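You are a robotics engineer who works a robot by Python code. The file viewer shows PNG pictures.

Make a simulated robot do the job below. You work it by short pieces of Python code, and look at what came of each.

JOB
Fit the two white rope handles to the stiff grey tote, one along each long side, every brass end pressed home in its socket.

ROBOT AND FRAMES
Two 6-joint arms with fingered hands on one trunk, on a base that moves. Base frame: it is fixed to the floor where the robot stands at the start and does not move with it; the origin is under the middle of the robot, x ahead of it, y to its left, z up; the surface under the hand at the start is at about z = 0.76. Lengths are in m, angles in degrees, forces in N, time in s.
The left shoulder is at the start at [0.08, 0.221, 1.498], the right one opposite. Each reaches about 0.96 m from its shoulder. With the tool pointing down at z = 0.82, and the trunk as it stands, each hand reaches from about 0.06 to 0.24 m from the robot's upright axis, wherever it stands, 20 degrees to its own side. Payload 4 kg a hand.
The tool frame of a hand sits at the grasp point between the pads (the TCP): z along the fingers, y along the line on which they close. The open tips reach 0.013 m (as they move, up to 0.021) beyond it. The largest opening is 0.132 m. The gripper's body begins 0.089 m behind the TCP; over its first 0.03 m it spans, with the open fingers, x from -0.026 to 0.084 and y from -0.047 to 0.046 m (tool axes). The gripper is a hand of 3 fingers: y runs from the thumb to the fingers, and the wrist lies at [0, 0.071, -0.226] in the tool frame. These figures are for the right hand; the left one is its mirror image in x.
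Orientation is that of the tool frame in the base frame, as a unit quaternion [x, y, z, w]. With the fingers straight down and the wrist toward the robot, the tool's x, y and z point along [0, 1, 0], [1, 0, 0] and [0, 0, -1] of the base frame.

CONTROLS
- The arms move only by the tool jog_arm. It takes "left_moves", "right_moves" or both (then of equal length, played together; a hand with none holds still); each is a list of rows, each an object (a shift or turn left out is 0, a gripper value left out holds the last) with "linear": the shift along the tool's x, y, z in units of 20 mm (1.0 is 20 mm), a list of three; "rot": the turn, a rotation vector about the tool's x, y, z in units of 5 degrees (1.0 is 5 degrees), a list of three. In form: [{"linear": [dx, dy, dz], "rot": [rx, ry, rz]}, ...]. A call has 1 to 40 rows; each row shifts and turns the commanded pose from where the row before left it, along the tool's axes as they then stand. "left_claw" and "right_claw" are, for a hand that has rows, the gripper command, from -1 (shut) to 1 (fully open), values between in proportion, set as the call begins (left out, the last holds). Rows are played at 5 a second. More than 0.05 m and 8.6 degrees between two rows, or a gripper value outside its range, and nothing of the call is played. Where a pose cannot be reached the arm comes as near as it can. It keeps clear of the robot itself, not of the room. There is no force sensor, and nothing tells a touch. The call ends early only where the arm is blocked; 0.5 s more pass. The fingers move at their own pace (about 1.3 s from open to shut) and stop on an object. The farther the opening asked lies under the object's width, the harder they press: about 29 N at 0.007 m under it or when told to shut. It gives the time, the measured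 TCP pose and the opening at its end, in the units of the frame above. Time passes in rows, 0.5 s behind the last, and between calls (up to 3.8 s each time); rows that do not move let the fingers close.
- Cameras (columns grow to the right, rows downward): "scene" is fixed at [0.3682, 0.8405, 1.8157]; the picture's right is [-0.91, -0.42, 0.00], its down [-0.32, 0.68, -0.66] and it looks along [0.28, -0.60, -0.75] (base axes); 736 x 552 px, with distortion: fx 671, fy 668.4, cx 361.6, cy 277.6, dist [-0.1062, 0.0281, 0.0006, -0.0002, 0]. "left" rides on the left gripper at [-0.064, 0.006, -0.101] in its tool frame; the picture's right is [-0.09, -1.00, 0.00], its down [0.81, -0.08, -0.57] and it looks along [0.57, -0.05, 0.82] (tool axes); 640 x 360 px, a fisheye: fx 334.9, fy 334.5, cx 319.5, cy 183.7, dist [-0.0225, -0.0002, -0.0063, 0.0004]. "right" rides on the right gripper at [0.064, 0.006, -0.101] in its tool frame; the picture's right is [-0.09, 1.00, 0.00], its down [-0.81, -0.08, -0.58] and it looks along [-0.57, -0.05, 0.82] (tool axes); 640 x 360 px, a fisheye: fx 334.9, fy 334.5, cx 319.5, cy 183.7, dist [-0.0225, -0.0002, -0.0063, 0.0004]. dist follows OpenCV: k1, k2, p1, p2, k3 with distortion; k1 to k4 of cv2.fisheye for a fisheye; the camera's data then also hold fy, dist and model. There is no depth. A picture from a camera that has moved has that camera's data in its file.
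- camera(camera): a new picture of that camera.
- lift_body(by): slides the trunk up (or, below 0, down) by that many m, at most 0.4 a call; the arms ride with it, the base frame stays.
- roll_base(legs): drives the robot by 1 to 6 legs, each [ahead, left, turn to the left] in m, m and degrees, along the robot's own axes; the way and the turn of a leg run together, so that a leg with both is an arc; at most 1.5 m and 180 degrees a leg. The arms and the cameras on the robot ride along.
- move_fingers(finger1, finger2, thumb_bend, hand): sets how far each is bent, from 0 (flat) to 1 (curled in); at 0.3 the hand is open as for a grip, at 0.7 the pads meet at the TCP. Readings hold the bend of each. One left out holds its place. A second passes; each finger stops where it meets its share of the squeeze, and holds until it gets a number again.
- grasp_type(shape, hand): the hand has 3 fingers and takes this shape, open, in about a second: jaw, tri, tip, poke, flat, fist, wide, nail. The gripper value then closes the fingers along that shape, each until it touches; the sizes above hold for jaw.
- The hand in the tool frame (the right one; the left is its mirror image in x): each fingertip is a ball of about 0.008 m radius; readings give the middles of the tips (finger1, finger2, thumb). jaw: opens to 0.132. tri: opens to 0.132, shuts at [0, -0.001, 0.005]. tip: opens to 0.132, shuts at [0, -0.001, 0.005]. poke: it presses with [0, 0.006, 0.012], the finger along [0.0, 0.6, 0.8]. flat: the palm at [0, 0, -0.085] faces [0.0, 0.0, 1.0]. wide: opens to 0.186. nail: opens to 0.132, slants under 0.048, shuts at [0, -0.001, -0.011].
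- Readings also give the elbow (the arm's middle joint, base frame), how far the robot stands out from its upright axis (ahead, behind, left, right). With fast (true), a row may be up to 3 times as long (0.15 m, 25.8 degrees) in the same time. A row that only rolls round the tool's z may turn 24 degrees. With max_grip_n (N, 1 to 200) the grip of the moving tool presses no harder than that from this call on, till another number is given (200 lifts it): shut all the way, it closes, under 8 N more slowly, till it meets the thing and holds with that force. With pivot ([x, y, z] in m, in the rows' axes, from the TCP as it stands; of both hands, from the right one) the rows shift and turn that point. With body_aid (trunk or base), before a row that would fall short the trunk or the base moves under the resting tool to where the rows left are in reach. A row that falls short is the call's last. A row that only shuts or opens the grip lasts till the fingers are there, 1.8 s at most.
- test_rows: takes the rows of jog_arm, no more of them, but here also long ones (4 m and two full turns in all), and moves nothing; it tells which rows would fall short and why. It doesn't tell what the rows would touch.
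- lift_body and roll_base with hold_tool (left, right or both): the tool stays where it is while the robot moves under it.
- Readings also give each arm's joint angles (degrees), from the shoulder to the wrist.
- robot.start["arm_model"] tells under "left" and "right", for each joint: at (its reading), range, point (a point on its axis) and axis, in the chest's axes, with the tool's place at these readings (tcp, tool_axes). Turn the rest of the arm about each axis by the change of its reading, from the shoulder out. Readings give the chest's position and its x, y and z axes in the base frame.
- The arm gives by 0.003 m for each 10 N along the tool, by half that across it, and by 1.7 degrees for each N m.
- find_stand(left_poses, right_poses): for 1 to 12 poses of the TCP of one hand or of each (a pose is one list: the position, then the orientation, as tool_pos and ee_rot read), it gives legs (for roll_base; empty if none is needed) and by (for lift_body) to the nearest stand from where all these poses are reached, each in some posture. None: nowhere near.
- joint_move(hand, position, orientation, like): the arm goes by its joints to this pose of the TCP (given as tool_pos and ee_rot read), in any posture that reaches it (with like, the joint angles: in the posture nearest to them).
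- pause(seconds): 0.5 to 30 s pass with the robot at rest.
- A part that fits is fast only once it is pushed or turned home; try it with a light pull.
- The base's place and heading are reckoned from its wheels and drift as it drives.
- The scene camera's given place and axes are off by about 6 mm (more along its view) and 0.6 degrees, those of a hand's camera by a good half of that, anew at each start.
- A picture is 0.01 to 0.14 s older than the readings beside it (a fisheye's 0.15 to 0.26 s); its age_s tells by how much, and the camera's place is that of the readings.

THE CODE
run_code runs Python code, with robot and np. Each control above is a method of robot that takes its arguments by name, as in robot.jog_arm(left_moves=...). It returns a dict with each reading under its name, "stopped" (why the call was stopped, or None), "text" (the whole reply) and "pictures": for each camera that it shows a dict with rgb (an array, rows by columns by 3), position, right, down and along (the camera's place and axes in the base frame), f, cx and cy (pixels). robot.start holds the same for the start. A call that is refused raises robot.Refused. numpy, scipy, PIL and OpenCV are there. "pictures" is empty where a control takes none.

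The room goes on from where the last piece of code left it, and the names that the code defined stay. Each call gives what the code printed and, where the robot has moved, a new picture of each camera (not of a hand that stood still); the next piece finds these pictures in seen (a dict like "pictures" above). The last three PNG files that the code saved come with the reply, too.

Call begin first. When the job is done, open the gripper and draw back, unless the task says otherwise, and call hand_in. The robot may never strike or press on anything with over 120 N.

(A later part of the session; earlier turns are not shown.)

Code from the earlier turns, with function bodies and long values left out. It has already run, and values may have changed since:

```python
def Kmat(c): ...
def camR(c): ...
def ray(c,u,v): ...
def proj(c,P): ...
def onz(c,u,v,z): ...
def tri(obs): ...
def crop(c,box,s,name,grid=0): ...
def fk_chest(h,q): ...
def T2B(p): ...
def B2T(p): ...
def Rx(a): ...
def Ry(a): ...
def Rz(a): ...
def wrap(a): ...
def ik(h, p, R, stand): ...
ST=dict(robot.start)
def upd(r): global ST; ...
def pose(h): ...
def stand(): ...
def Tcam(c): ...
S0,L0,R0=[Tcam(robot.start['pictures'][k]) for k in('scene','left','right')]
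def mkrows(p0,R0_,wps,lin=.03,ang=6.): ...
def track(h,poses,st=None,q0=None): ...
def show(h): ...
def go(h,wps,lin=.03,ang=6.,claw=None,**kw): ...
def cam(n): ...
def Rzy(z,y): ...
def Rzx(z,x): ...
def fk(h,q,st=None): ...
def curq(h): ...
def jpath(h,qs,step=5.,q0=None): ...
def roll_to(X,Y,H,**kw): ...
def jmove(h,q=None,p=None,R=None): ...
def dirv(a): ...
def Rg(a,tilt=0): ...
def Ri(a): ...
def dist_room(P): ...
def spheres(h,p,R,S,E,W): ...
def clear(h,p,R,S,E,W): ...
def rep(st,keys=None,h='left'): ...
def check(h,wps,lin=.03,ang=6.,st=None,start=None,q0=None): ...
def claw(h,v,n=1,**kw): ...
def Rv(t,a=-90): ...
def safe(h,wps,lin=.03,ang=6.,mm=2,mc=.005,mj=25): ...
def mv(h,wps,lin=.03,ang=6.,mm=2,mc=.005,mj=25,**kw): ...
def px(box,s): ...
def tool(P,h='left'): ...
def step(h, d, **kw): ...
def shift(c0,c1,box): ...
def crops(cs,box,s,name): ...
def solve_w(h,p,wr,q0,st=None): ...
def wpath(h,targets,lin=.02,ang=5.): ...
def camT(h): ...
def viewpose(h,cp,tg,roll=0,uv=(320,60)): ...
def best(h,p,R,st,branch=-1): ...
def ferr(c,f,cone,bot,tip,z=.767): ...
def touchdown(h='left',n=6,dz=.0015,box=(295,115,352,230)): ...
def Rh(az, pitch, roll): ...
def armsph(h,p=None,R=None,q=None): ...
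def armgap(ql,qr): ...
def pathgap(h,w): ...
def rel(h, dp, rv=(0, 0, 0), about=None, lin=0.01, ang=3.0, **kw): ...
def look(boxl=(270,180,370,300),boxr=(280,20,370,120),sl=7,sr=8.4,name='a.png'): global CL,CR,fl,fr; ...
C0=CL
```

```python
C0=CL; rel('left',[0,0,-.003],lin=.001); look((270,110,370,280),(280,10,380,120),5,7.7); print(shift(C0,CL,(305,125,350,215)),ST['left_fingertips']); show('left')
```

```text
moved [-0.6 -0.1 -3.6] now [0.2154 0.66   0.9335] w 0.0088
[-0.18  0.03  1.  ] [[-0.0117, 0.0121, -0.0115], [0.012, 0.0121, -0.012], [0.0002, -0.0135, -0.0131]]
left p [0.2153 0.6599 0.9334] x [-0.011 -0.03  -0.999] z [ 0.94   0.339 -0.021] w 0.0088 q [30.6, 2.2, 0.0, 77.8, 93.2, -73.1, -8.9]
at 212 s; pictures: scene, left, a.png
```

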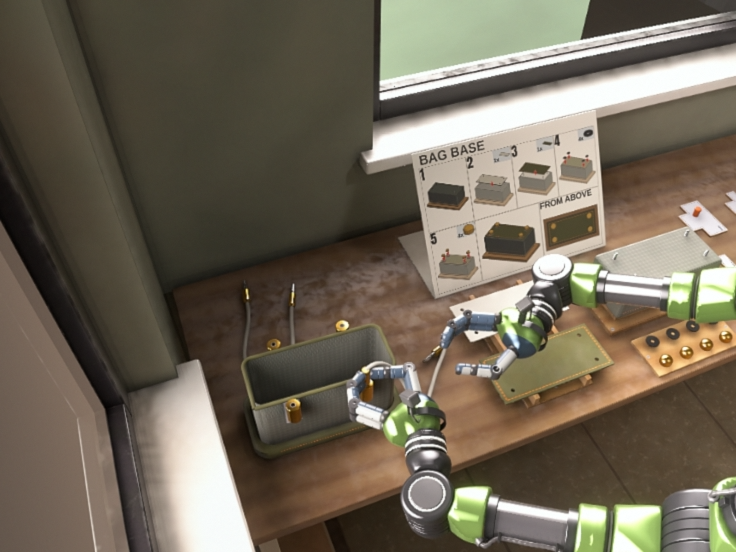

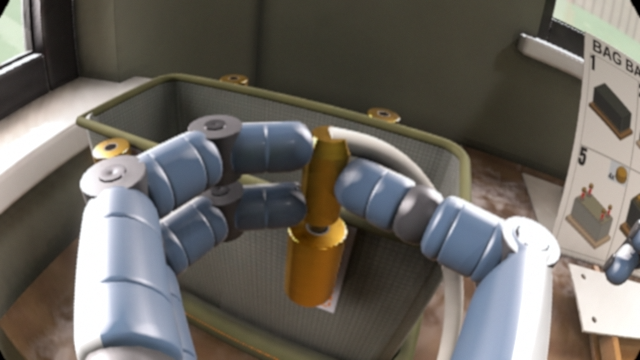

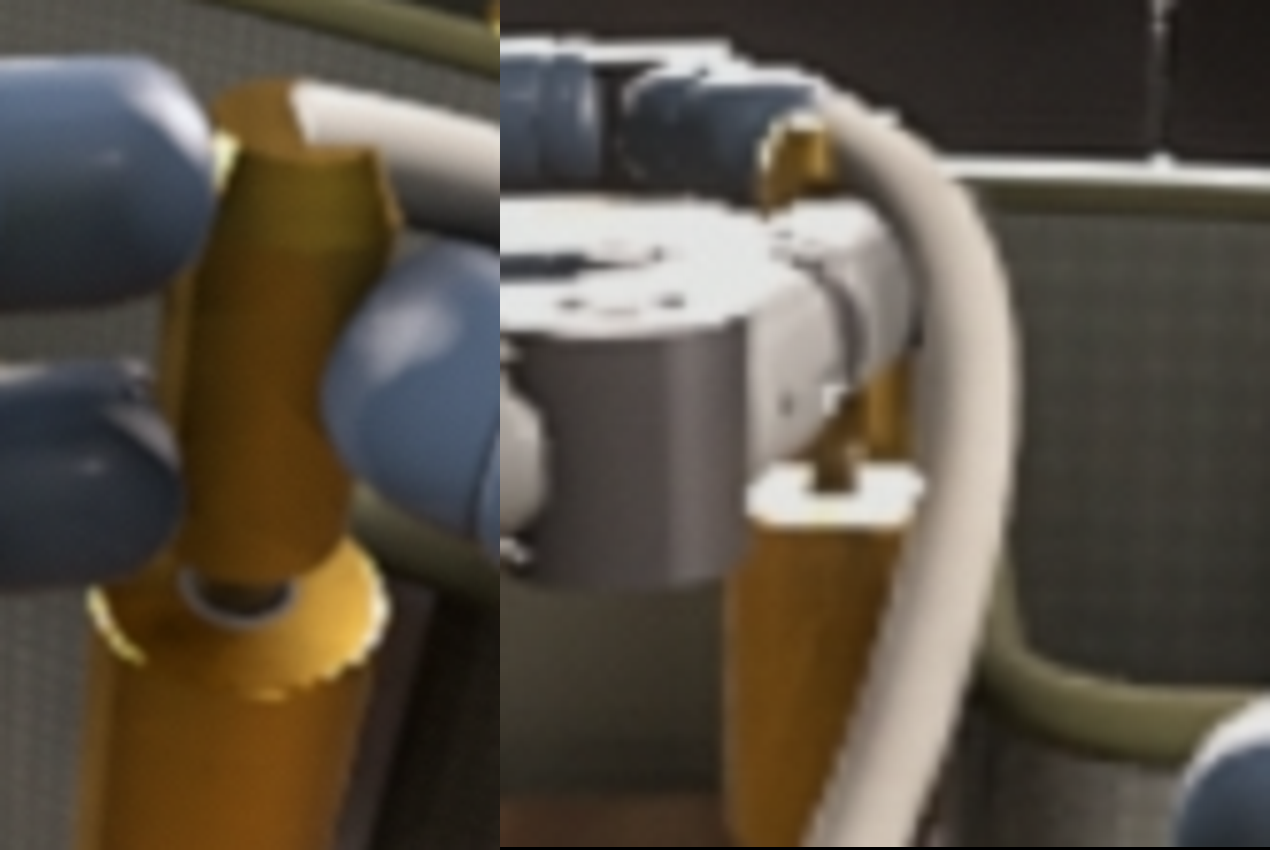

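```python
C0=CL; rel('left',[0,0,-.004],lin=.001); look((270,110,370,280),(280,10,380,120),5,7.7); print(shift(C0,CL,(305,125,350,215)),ST['left_fingertips']); show('left')
```

```text
moved [-2.5 -0.8 -2. ] now [0.2128 0.6592 0.9314] w 0.0088
[ 0.13 -0.39  0.99] [[-0.0118, 0.0112, -0.0114], [0.012, 0.0121, -0.012], [0.0002, -0.0135, -0.0131]]
left p [0.2148 0.6607 0.929 ] x [-0.01  -0.026 -1.   ] z [ 0.941  0.339 -0.018] w 0.0088 q [30.7, 2.3, 0.0, 76.9, 93.4, -73.2, -9.7]
at 214 s; pictures: scene, left, a.png
```

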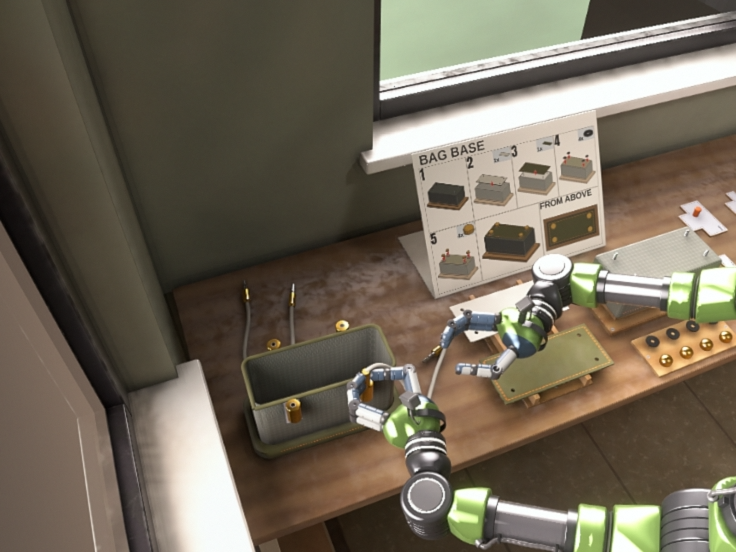

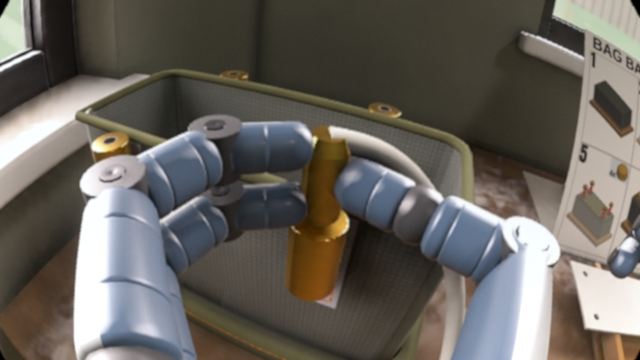

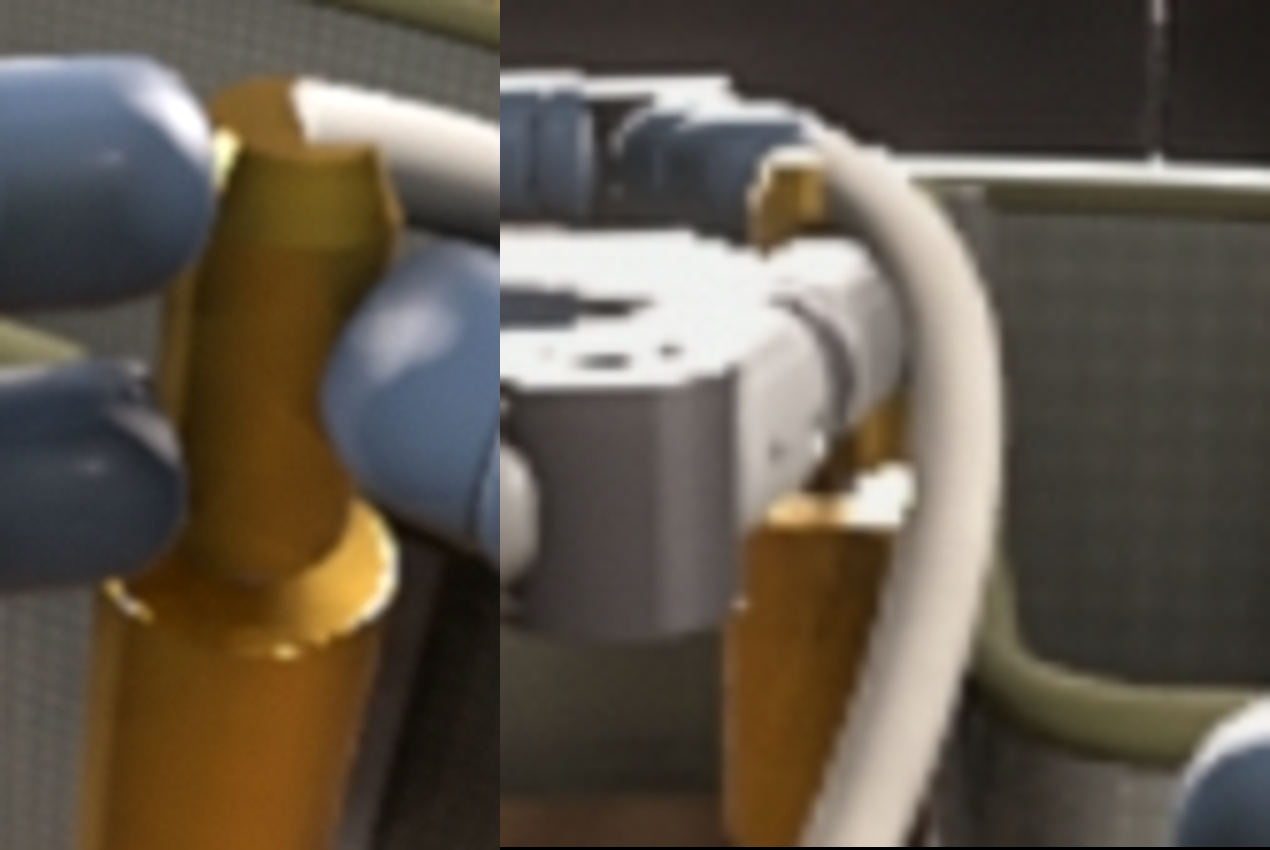

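```python
def press(d,box=(285,245,345,305)):
    C0=CL; rel('left',[0,0,-d],lin=.001); look((270,110,370,280),(280,10,380,120),5,7.7); print('  ferrule in hand',shift(C0,CL,(305,125,350,210)),'socket',shift(C0,CL,box),'z',pose('left')[0][2])
press(.003)
```

```text
moved [-0.4 -1.6 -1.9] now [0.2144 0.6592 0.9271] w 0.0088
  ferrule in hand [ 0.01 -0.19  1.  ] socket [ 0.47 -3.19  0.98] z 0.927
at 215 s; pictures: scene, left, a.png
```

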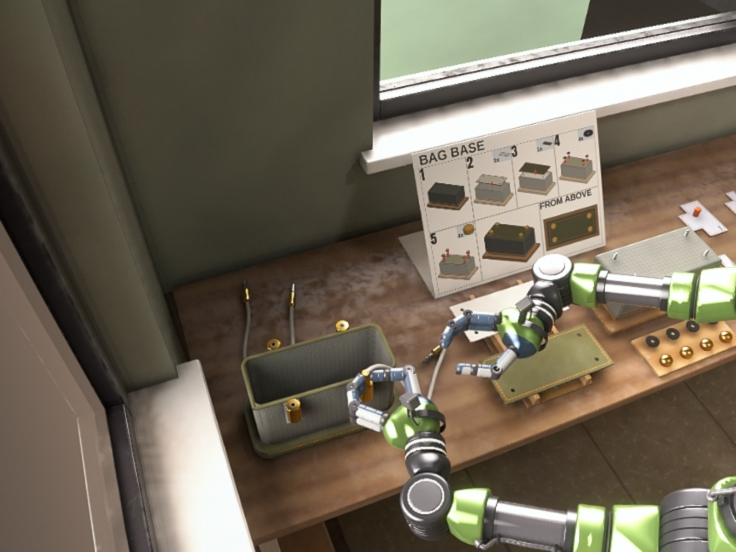

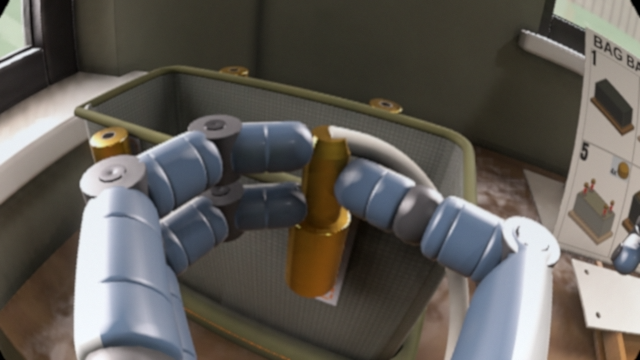

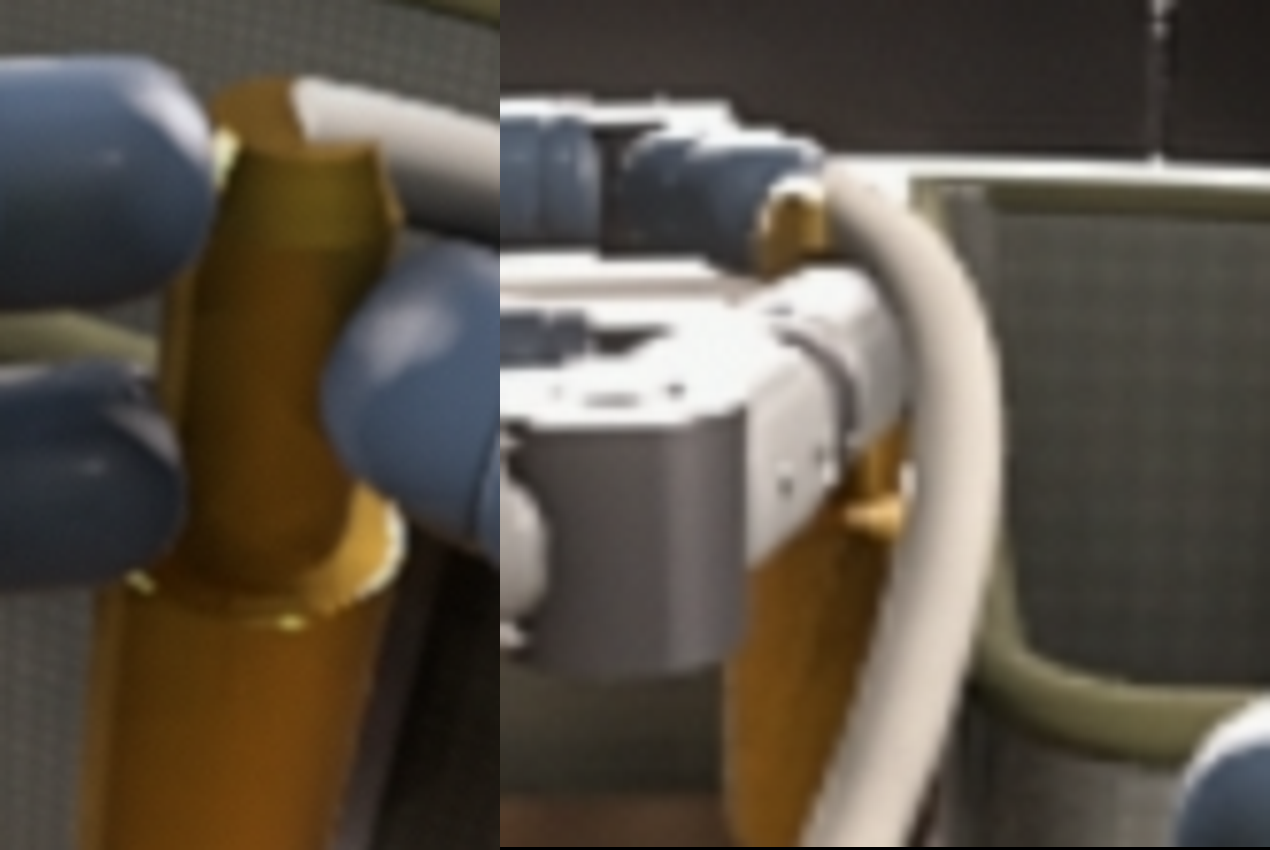

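```python
press(.002,(285,240,345,300))
```

```text
moved [ 0.   0.  -0.3] now [0.2145 0.6592 0.9267] w 0.0089
  ferrule in hand [-0.04  0.03  1.  ] socket [0.25 0.12 0.99] z 0.9267
at 216 s; pictures: scene, a.png
```

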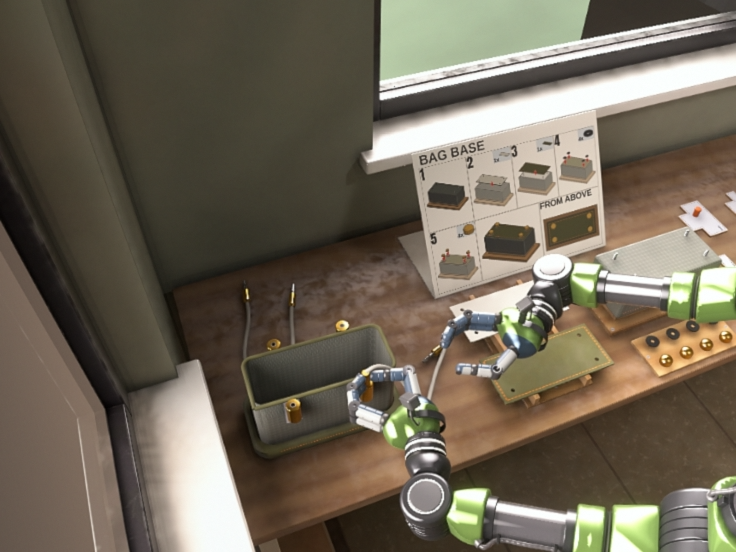

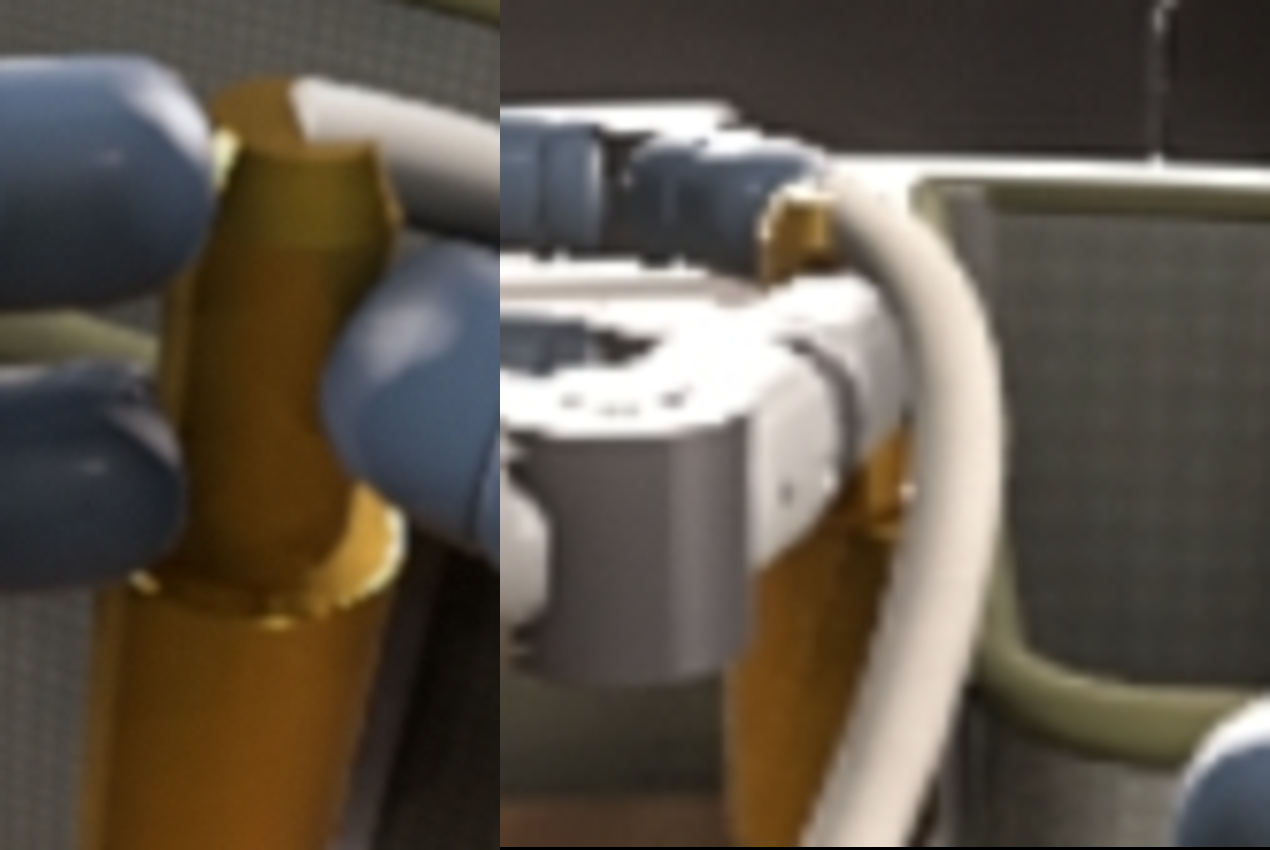

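```python
rel('left',[0,0,.0065],lin=.002); claw('left',-.55); rel('left',[0,0,.004]); rel('left',-dirv(20)*.035); look((270,80,370,280),(280,10,380,120),5,7.7)
```

```text
moved [-0.  -0.1  0.5] now [0.2146 0.6591 0.9272] w 0.0089
-0.55 w 0.0321 [[-0.0123, 0.0231, -0.0107], [0.0124, 0.0231, -0.0115], [0.0001, -0.0275, -0.011]] [0.66, 0.66, 0.48]
moved [0.4 1.3 4.4] now [0.2147 0.6606 0.9311] w 0.0295
moved [-34.3 -12.9  -0.7] now [0.1803 0.6477 0.9304] w 0.0301
at 221 s; pictures: scene, left, a.png
```

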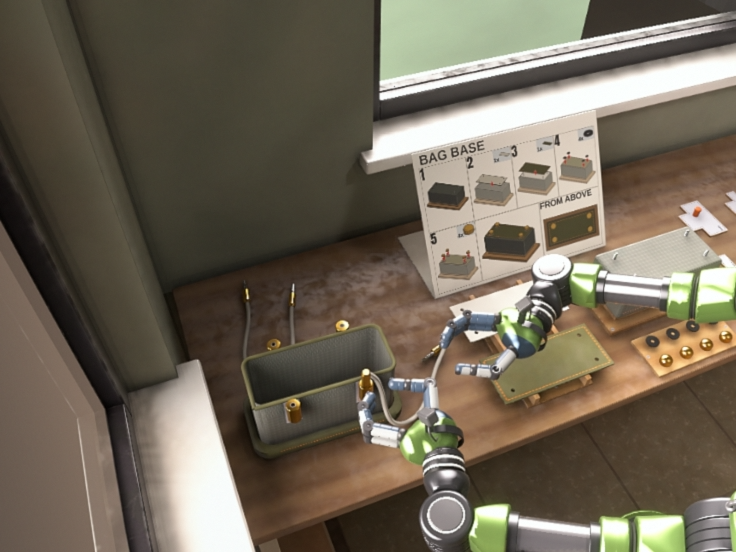

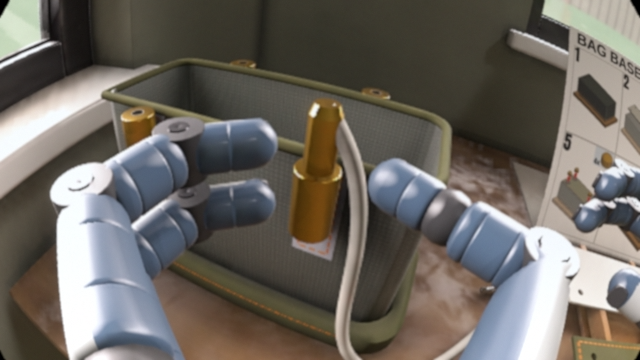

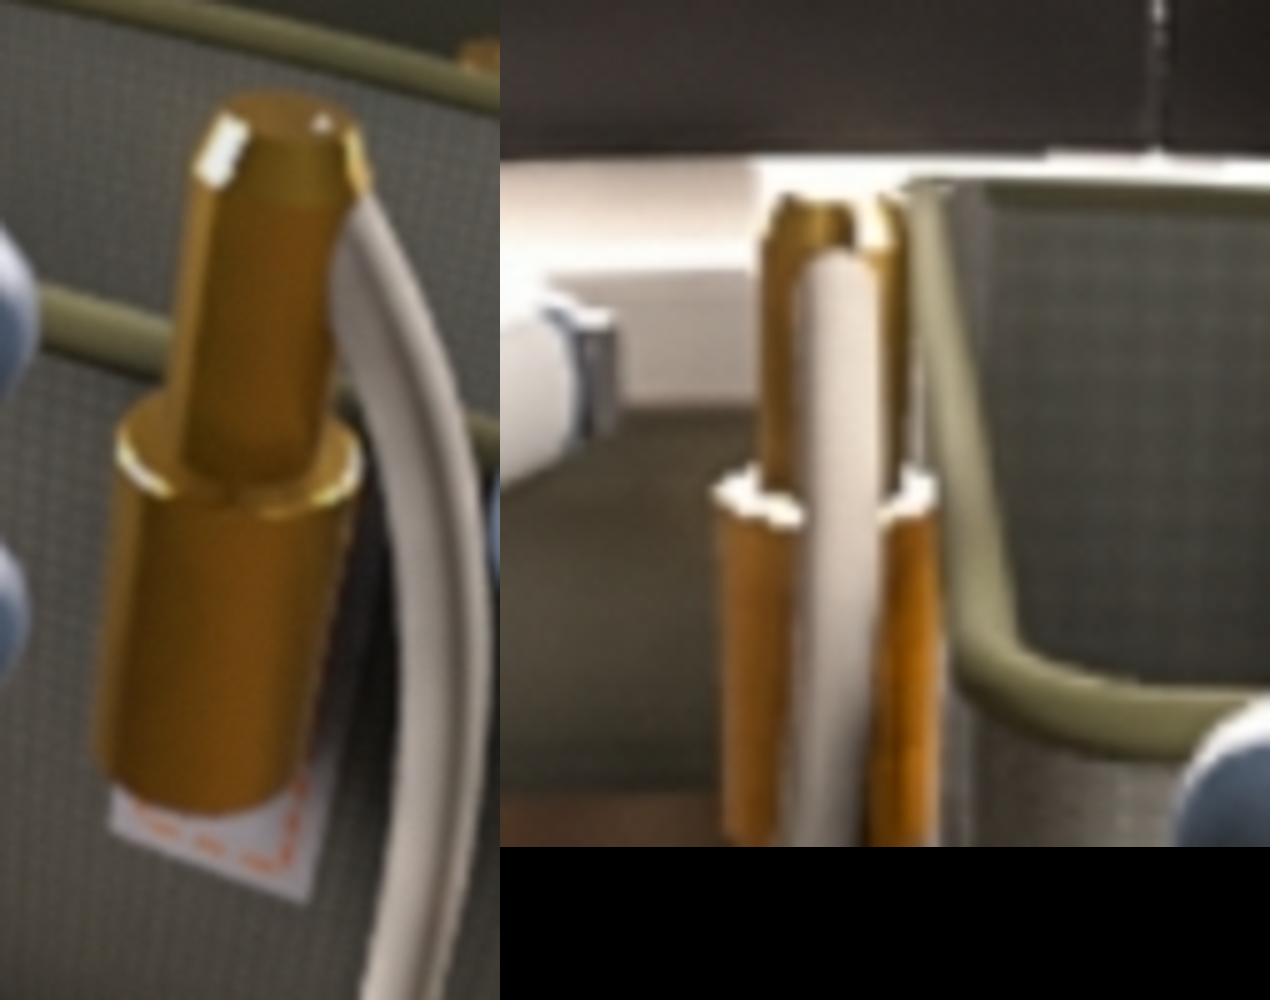

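```python
w=jpath('right',[[-10,15,0,85,70,-65,-15],[10,-5,0,125,50,-60,-10]],step=4); print(pathgap('right',w),w[-1][0]); mv('right',w,.045,8)
Sc=cam('scene'); crop(Sc,(340,300,500,460),6,'b.png',20)
w=[(np.array([.13,.62,.97]),Ri(20)),(np.array([.17,.55,.99]),Rh(35,25,30)),(np.array([.25,.52,.93]),Rh(50,55,0))]
print(pathgap('left',w)); mv('left',w,.025,6); upd(robot.pause(seconds=.5)); V1=cam('left')
```

```text
0.071 [0.3977 0.1619 1.1928]
ok rows 20 margin 22.0 jump 4.0 (0.078, 'wrist-plates') end q [ 10.  -5.   0. 125.  50. -60. -10.]
err mm [-1.7 -1.4 -6. ] deg 0.46
right p [0.3961 0.1605 1.1868] x [-0.611  0.582  0.536] z [0.788 0.509 0.346] w 0.0396 q [10.4, -5.7, 0.0, 124.9, 50.8, -59.7, -10.8]
0.248
NOT OK rows 21 margin -1.8 jump 7.5 (0.13, 'palm-tote') end q [  -7.   16.    0.   96.    3. -117.   37.]
Traceback (most recent call last):
  File "code64", line 5, in <module>
    print(pathgap('left',w)); mv('left',w,.025,6); upd(robot.pause(seconds=.5)); V1=cam('left')
                              ~~^^^^^^^^^^^^^^^^^
  File "code16", line 10, in mv
    raise RuntimeError('not moved')
RuntimeError: not moved
at 226 s; pictures: scene, right, b.png
```

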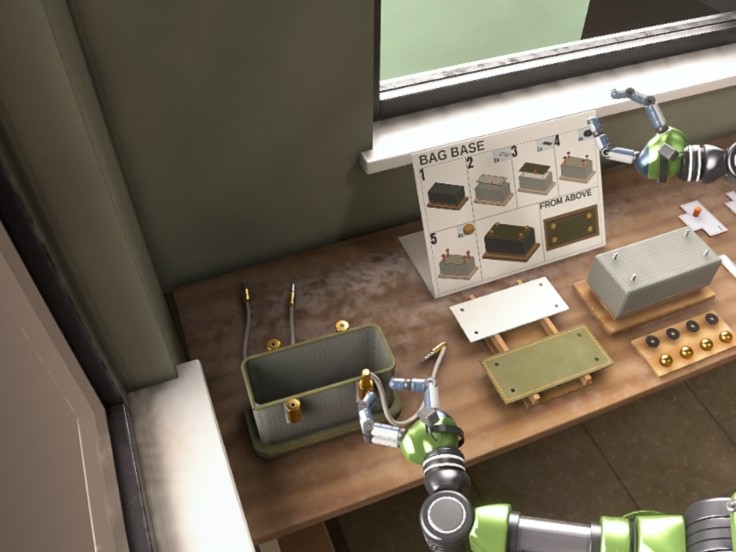

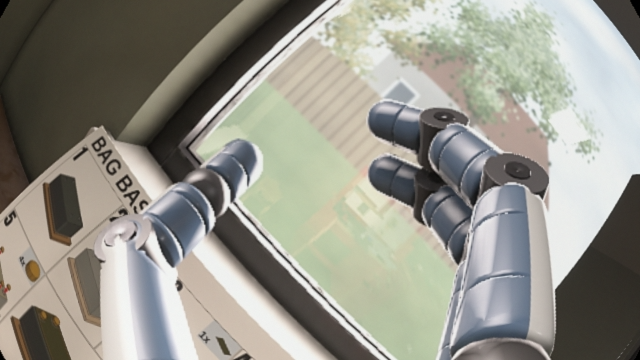

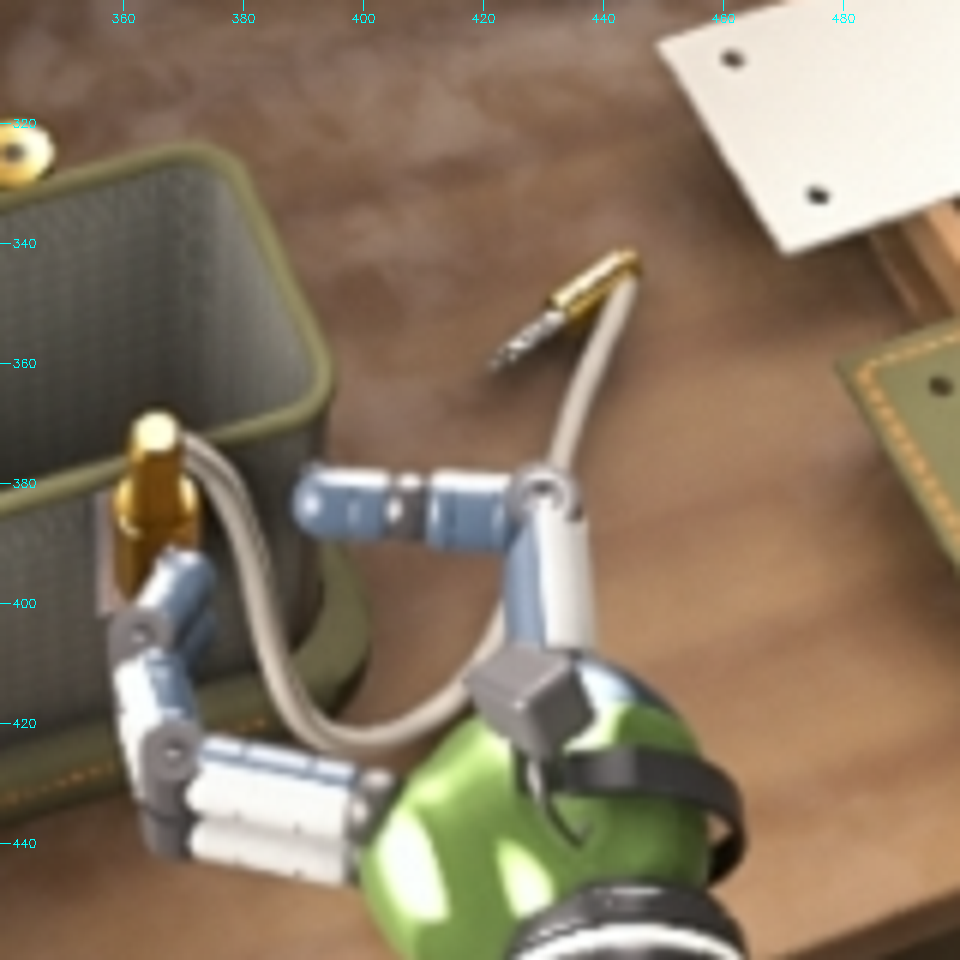

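```python
w=[(np.array([.13,.62,.97]),Ri(20)),(np.array([.15,.53,1.0]),Rh(25,15,45))]
mv('left',w,.025,6)
w=wpath('left',[([.20,.50,.97],[10,-75,50]),([.20,.50,.92],[-15,-55,130])]); mv('left',w,.025,6)
roll_to(-.15,.11,stand()[2])
mv('left',[(np.array([.31,.48,.86]),Rv(30,-110))],.02,5); upd(robot.pause(seconds=.5)); V1=cam('left'); crop(V1,(160,0,480,360),3,'a.png',20)
```

```text
ok rows 11 margin 19.5 jump 8.2 (0.13, 'palm-tote') end q [ 14. -21.   0. 127.  37. -72.  15.]
err mm [ 0.6 -0.4  0.6] deg 0.58
left p [0.1506 0.5296 1.0006] x [-0.467  0.556 -0.687] z [ 0.874  0.406 -0.265] w 0.0301 q [14.1, -20.2, 0.0, 127.5, 36.8, -72.2, 15.3]
ok rows 23 margin 19.4 jump 5.1 (0.148, 'palm-plates') end q [-18.  -6.   0. 111. -15. -55. 130.]
err mm [-0.7  2.2 -1.6] deg 0.38
left p [0.1993 0.5022 0.9184] x [-0.421 -0.532 -0.735] z [ 0.228  0.722 -0.653] w 0.0301 q [-18.0, -5.7, 0.0, 110.3, -15.4, -54.8, 129.9]
[-0.146  0.109 21.6    1.408]
ok rows 5 margin 31.5 jump 2.9 (0.104, 'cam-tote') end q [-13.  -3.   0. 103.  -2. -52. 140.]
err mm [ 2.6 -0.5 -0.6] deg 0.05
left p [0.3126 0.4795 0.8594] x [-0.297 -0.814 -0.499] z [ 0.171  0.469 -0.866] w 0.0301 q [-13.5, -2.2, 0.0, 102.6, -2.1, -51.9, 140.9]
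at 238 s; pictures: scene, right, left, a.png
```

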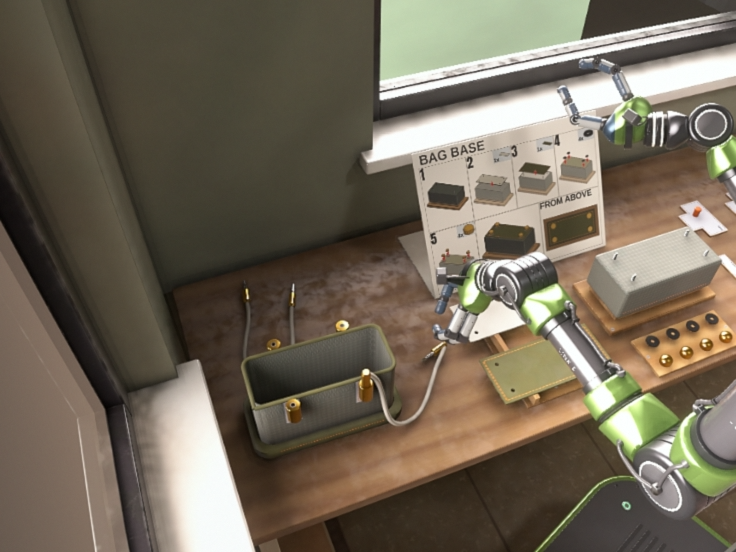

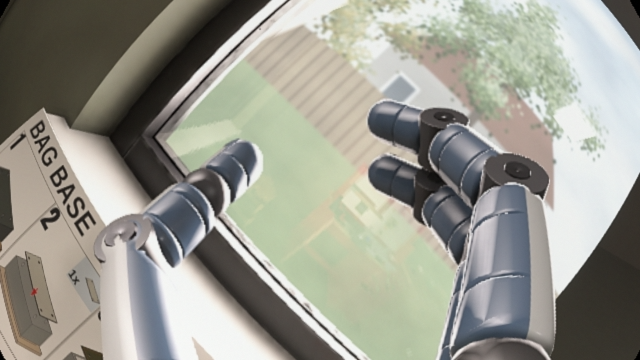

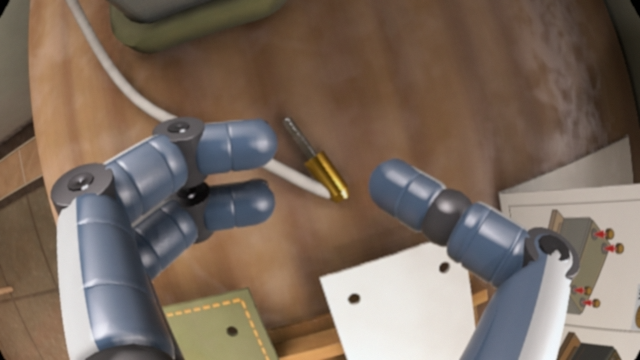

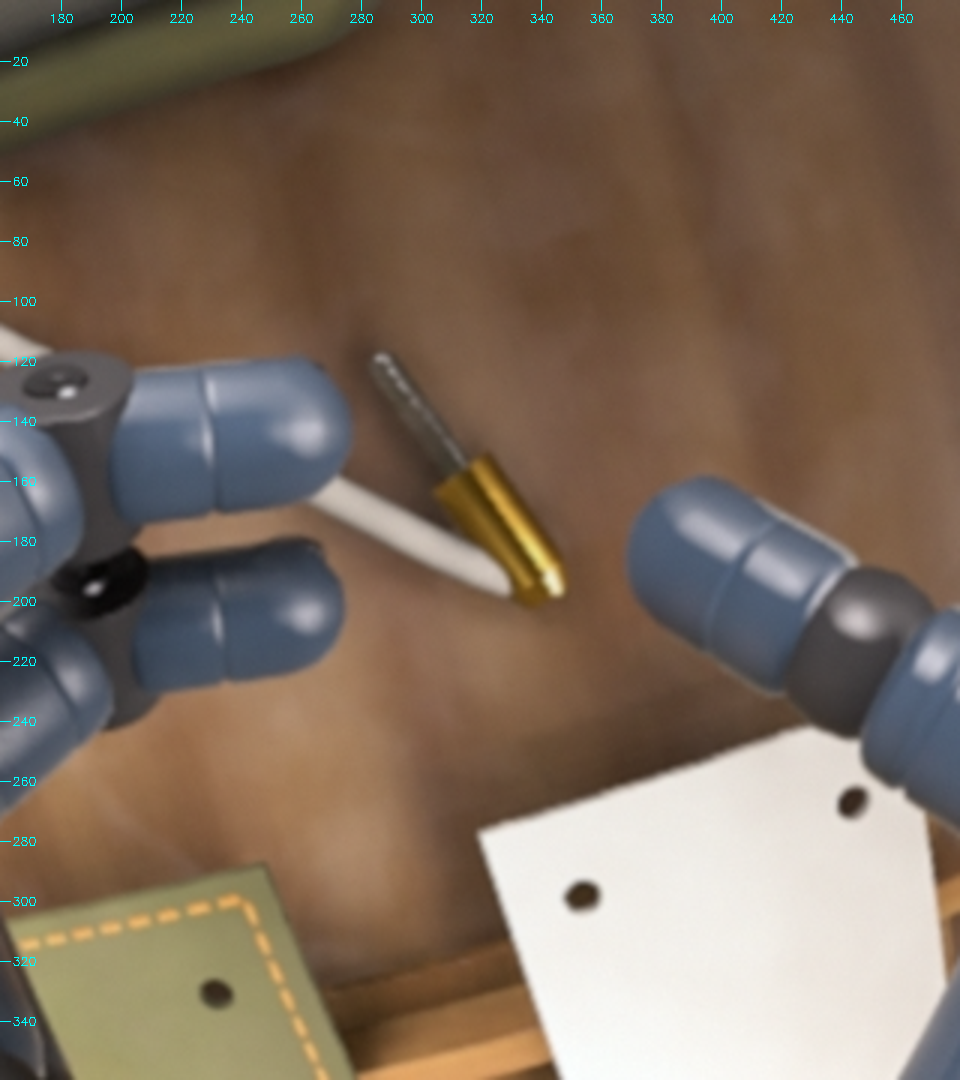

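```python
f=px((160,0),3)
for n,q,z in [('junction',(541,597),.769),('bot',(462,473),.769),('tip',(378,354),.769),('rope1',(430,548),.765),('rope2',(325,492),.765),('white corner',(478,830),.79),('white2',(812,725),.79),('green',(265,862),.79),('tray',(300,58),.765)]: print(n,onz(V1,*f(*q),z))
print(onz(V1,170,120,.765),onz(V1,125,88,.765))
Sc=Tcam(seen['scene']); print('white corner',tri([(V1,*f(478,830)),(S0,470.5,342)]))
```

```text
junction [0.3213 0.4523 0.769 ]
bot [0.3123 0.4819 0.769 ]
tip [0.3021 0.5105 0.769 ]
rope1 [0.3016 0.4682 0.765 ]
rope2 [0.2833 0.4858 0.765 ]
white corner [0.2959 0.4138 0.79  ]
white2 [0.367  0.4145 0.79  ]
green [0.2525 0.4183 0.79  ]
tray [0.3024 0.582  0.765 ]
[0.2265 0.5329 0.765 ] [0.1967 0.5677 0.765 ]
white corner (array([0.295 , 0.4068, 0.7786]), [array([0.7, 3.7]), array([-1.1,  0.5])])
at 238 s; pictures: none, as the robot has not moved
```

```python
Pr=np.array([.255,.509]); aR=-40
print(best('left',[*Pr,.76],Rg(aR,-4),stand()),best('left',[.335,.51,.89],Rg(-15,-4),stand()),best('left',[.35,.495,.76],Rg(10,-4),stand()))
w=wpath('left',[([.31,.49,.97],[0,-55,100]),([.33,.49,1.0],[0,-55,0]),([.28,.50,.96],[-10,-65,-100])],ang=7)+[(np.array([*Pr,.87]),Rg(aR,-4)),(np.array([*Pr,.80]),Rg(aR,-4))]
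print(pathgap('left',w)); safe('left',w,.025,8)
```

```text
(np.float64(29.864207917725025), array([  -3.2377,    2.0745,    0.    ,   86.7421,  -21.2719,  -58.6886, -142.1358]), (0.016, 'cam-tote')) (np.float64(27.78629875130497), array([  -8.0963,   17.4209,    0.    ,   88.5857,  -31.3259,  -87.2137, -122.2532]), (0.081, 'cam-tote')) (np.float64(33.08312109313535), array([-10.7993,  24.5957,   0.    ,  55.9543, -36.6403, -81.9169, -85.0223]), (0.045, 'palm-tote'))
0.244
ok rows 47 margin 23.1 jump 7.6 (0.016, 'cam-tote') end q [  -3.    2.    0.   94.  -20.  -65. -145.]
at 238 s; pictures: none, as the robot has not moved
```

```python
mv('left',w,.025,8); upd(robot.pause(seconds=.5)); V2=cam('left'); crop(V2,(170,0,470,300),3.5,'a.png',20)
```

```text
ok rows 47 margin 23.1 jump 7.6 (0.016, 'cam-tote') end q [  -3.    2.    0.   94.  -20.  -65. -145.]
err mm [-0.7 -1.5 -1.9] deg 0.32
left p [0.2543 0.5075 0.7981] x [ 0.766 -0.643 -0.002] z [-0.05  -0.056 -0.997] w 0.0301 q [-4.0, 1.9, 0.0, 93.9, -20.0, -65.6, -144.6]
at 249 s; pictures: scene, left, a.png
```

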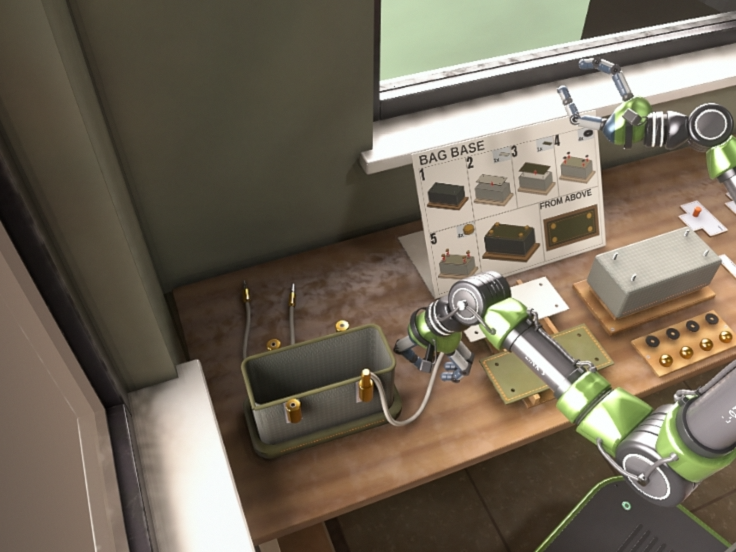

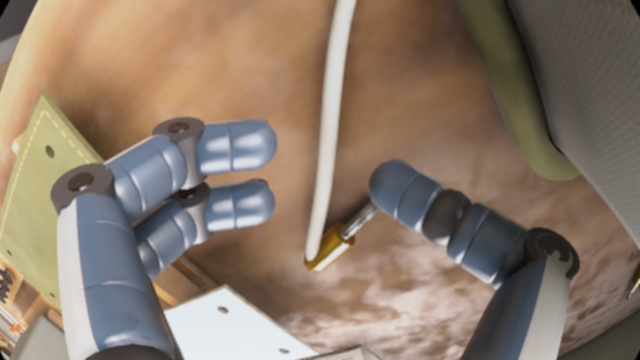

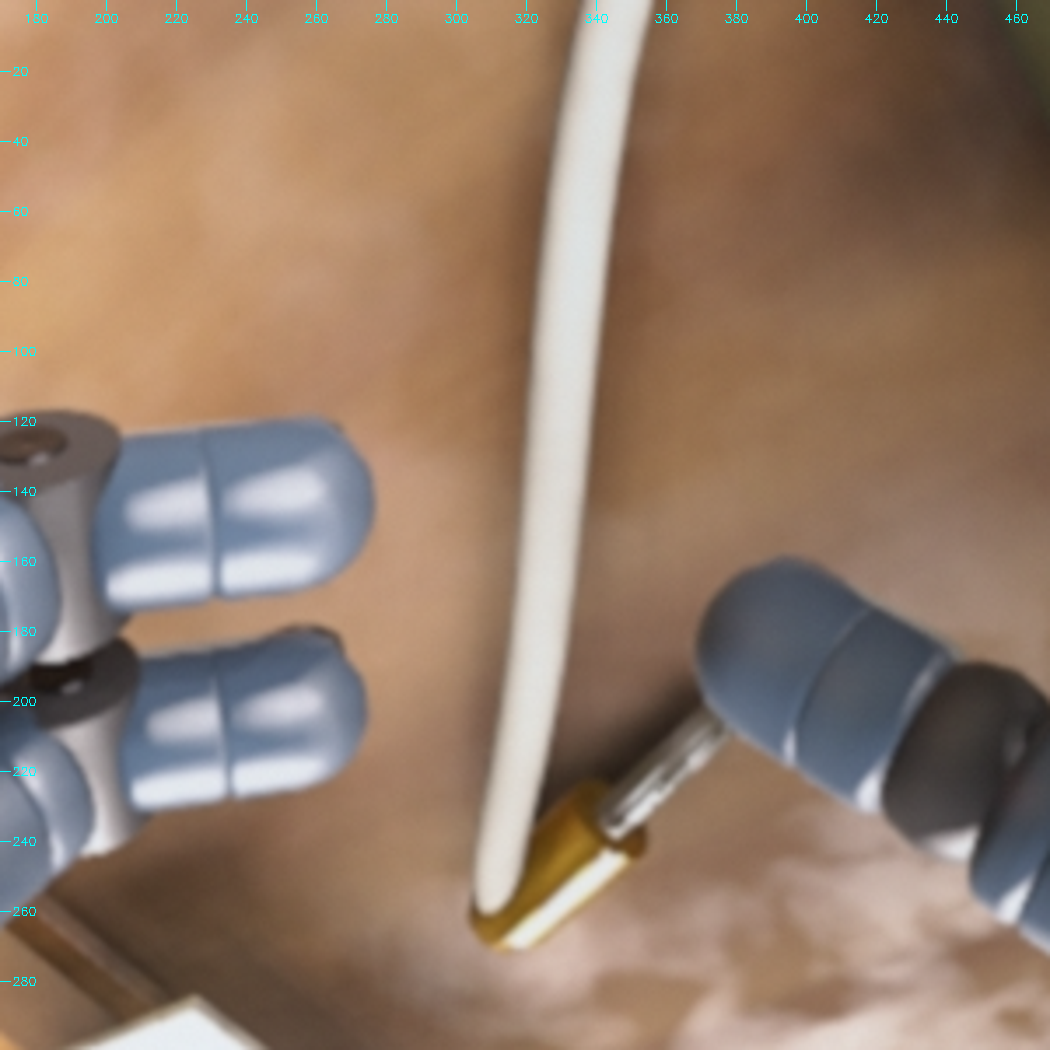

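```python
f=px((170,0),3.5); P1=onz(V2,*f(560,440),.767); P2=onz(V2,*f(547,580),.767); print(P1,P2,tool(P1),tool(P2),tool(onz(V2,*f(725,718),.769)))
pg=P1+(P2-P1)/np.linalg.norm(P2-P1)*.008; RgB=Rg(aR,-4); pg=pg-RgB@np.array([0,-.001,-.011]); print(pg)
mv('left',[(np.array([pg[0],pg[1],.78]),RgB),(np.array([pg[0],pg[1],.762]),RgB)],lin=.008)
touchdown(n=4,box=(330,215,420,300))
claw('left',-1,max_grip_n=6); step('left',[0,0,.02],lin=.008); upd(robot.pause(seconds=.5))
```

```text
[0.2521 0.5108 0.767 ] [0.2684 0.4979 0.767 ] [-2.4383 -3.7531 31.9176] [18.3572 -4.2577 31.8383] [ 36.5555 -31.7739  27.808 ]
[0.2573 0.5045 0.7561]
ok rows 6 margin 27.9 jump 1.4 (0.018, 'cam-tote') end q [  -4.    2.    0.   87.  -22.  -59. -141.]
err mm [-0.   1.   0.6] deg 0.2
left p [0.2572 0.5055 0.7626] x [ 0.767 -0.642 -0.002] z [-0.048 -0.054 -0.997] w 0.0301 q [-4.5, 2.7, 0.0, 86.9, -21.5, -59.9, -141.5]
moved [ 2.   0.1 -2.2] now [0.2588 0.5055 0.7604] rot [0. 0. 0.] w 0.0301 [[-0.0123, 0.0231, -0.0107], [0.0124, 0.0231, -0.0115], [0.0001, -0.0238, -0.0117]]
   shift [-1.09  1.93  0.98]
moved [-0.1 -0.1 -0.4] now [0.2588 0.5055 0.76  ] rot [0.16 0.   0.08] w 0.0302 [[-0.0123, 0.0231, -0.0107], [0.0124, 0.0231, -0.0115], [0.0001, -0.0238, -0.0117]]
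   shift [0.17 1.04 0.99]
moved [ 0.5  0.1 -0.5] now [0.2585 0.5045 0.7597] rot [-0.    0.   -0.08] w 0.0303 [[-0.0123, 0.0231, -0.0107], [0.0124, 0.0231, -0.0115], [0.0001, -0.0238, -0.0117]]
   shift [-1.25  0.55  0.99]
-1 w 0.0022 [[-0.012, 0.0096, -0.01], [0.012, 0.0094, -0.01], [0.0002, -0.012, -0.012]] [0.74, 0.74, 0.56]
moved [-0.9  0.1 17.9] now [0.2578 0.5045 0.778 ] rot [-0.32 -0.18 -0.01] w 0.0028 [[-0.012, 0.0096, -0.01], [0.012, 0.0094, -0.01], [0.0002, -0.012, -0.012]]
at 257 s; pictures: scene, left
```

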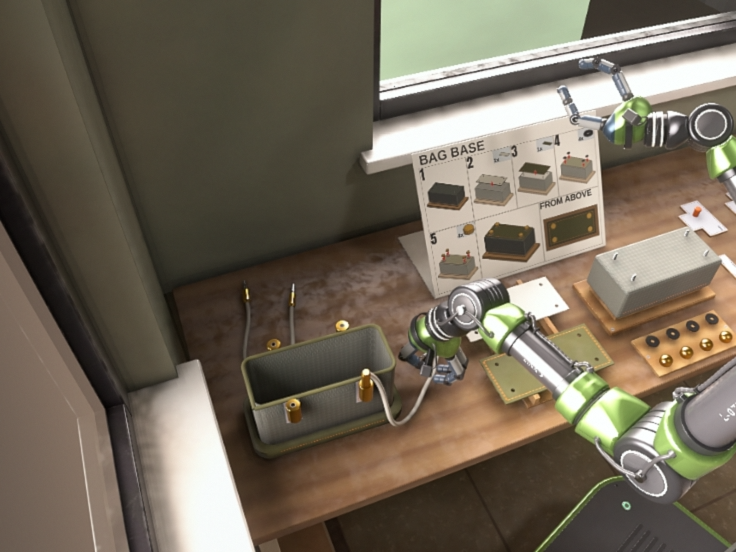

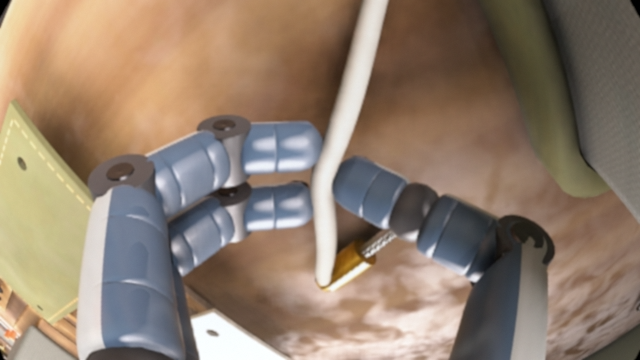

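```python
mv('left',[(np.array([.262,.507,.82]),Rg(-35,-4)),(np.array([.275,.505,.875]),Rg(-20,-4))],.012,4); c1=cam('left')
mv('left',[(np.array([.335,.505,.875]),Rg(-5,-4))],.012,4); upd(robot.pause(seconds=1.5)); c2=cam('left'); crops([c1,c2],(170,40,470,360),2.5,'a.png')
```

```text
ok rows 9 margin 30.0 jump 3.0 (0.02, 'cam-tote') end q [  -7.    7.    0.  100.  -29.  -85. -128.]
err mm [-0.7  0.6  0.3] deg 0.58
left p [0.2743 0.5056 0.8753] x [ 0.938 -0.346  0.007] z [-0.015 -0.063 -0.998] w 0.0025 q [-6.9, 7.4, 0.0, 100.1, -28.8, -84.8, -128.2]
ok rows 6 margin 24.3 jump 2.8 (0.071, 'cam-tote') end q [  -9.   18.    0.   85.  -34.  -91. -112.]
err mm [-0.3  1.6 -0.4] deg 0.08
left p [0.3347 0.5066 0.8746] x [ 0.996 -0.086 -0.   ] z [-0.007 -0.07  -0.998] w 0.0025 q [-9.6, 18.5, 0.0, 84.9, -34.1, -91.0, -111.9]
at 264 s; pictures: scene, left, a.png
```

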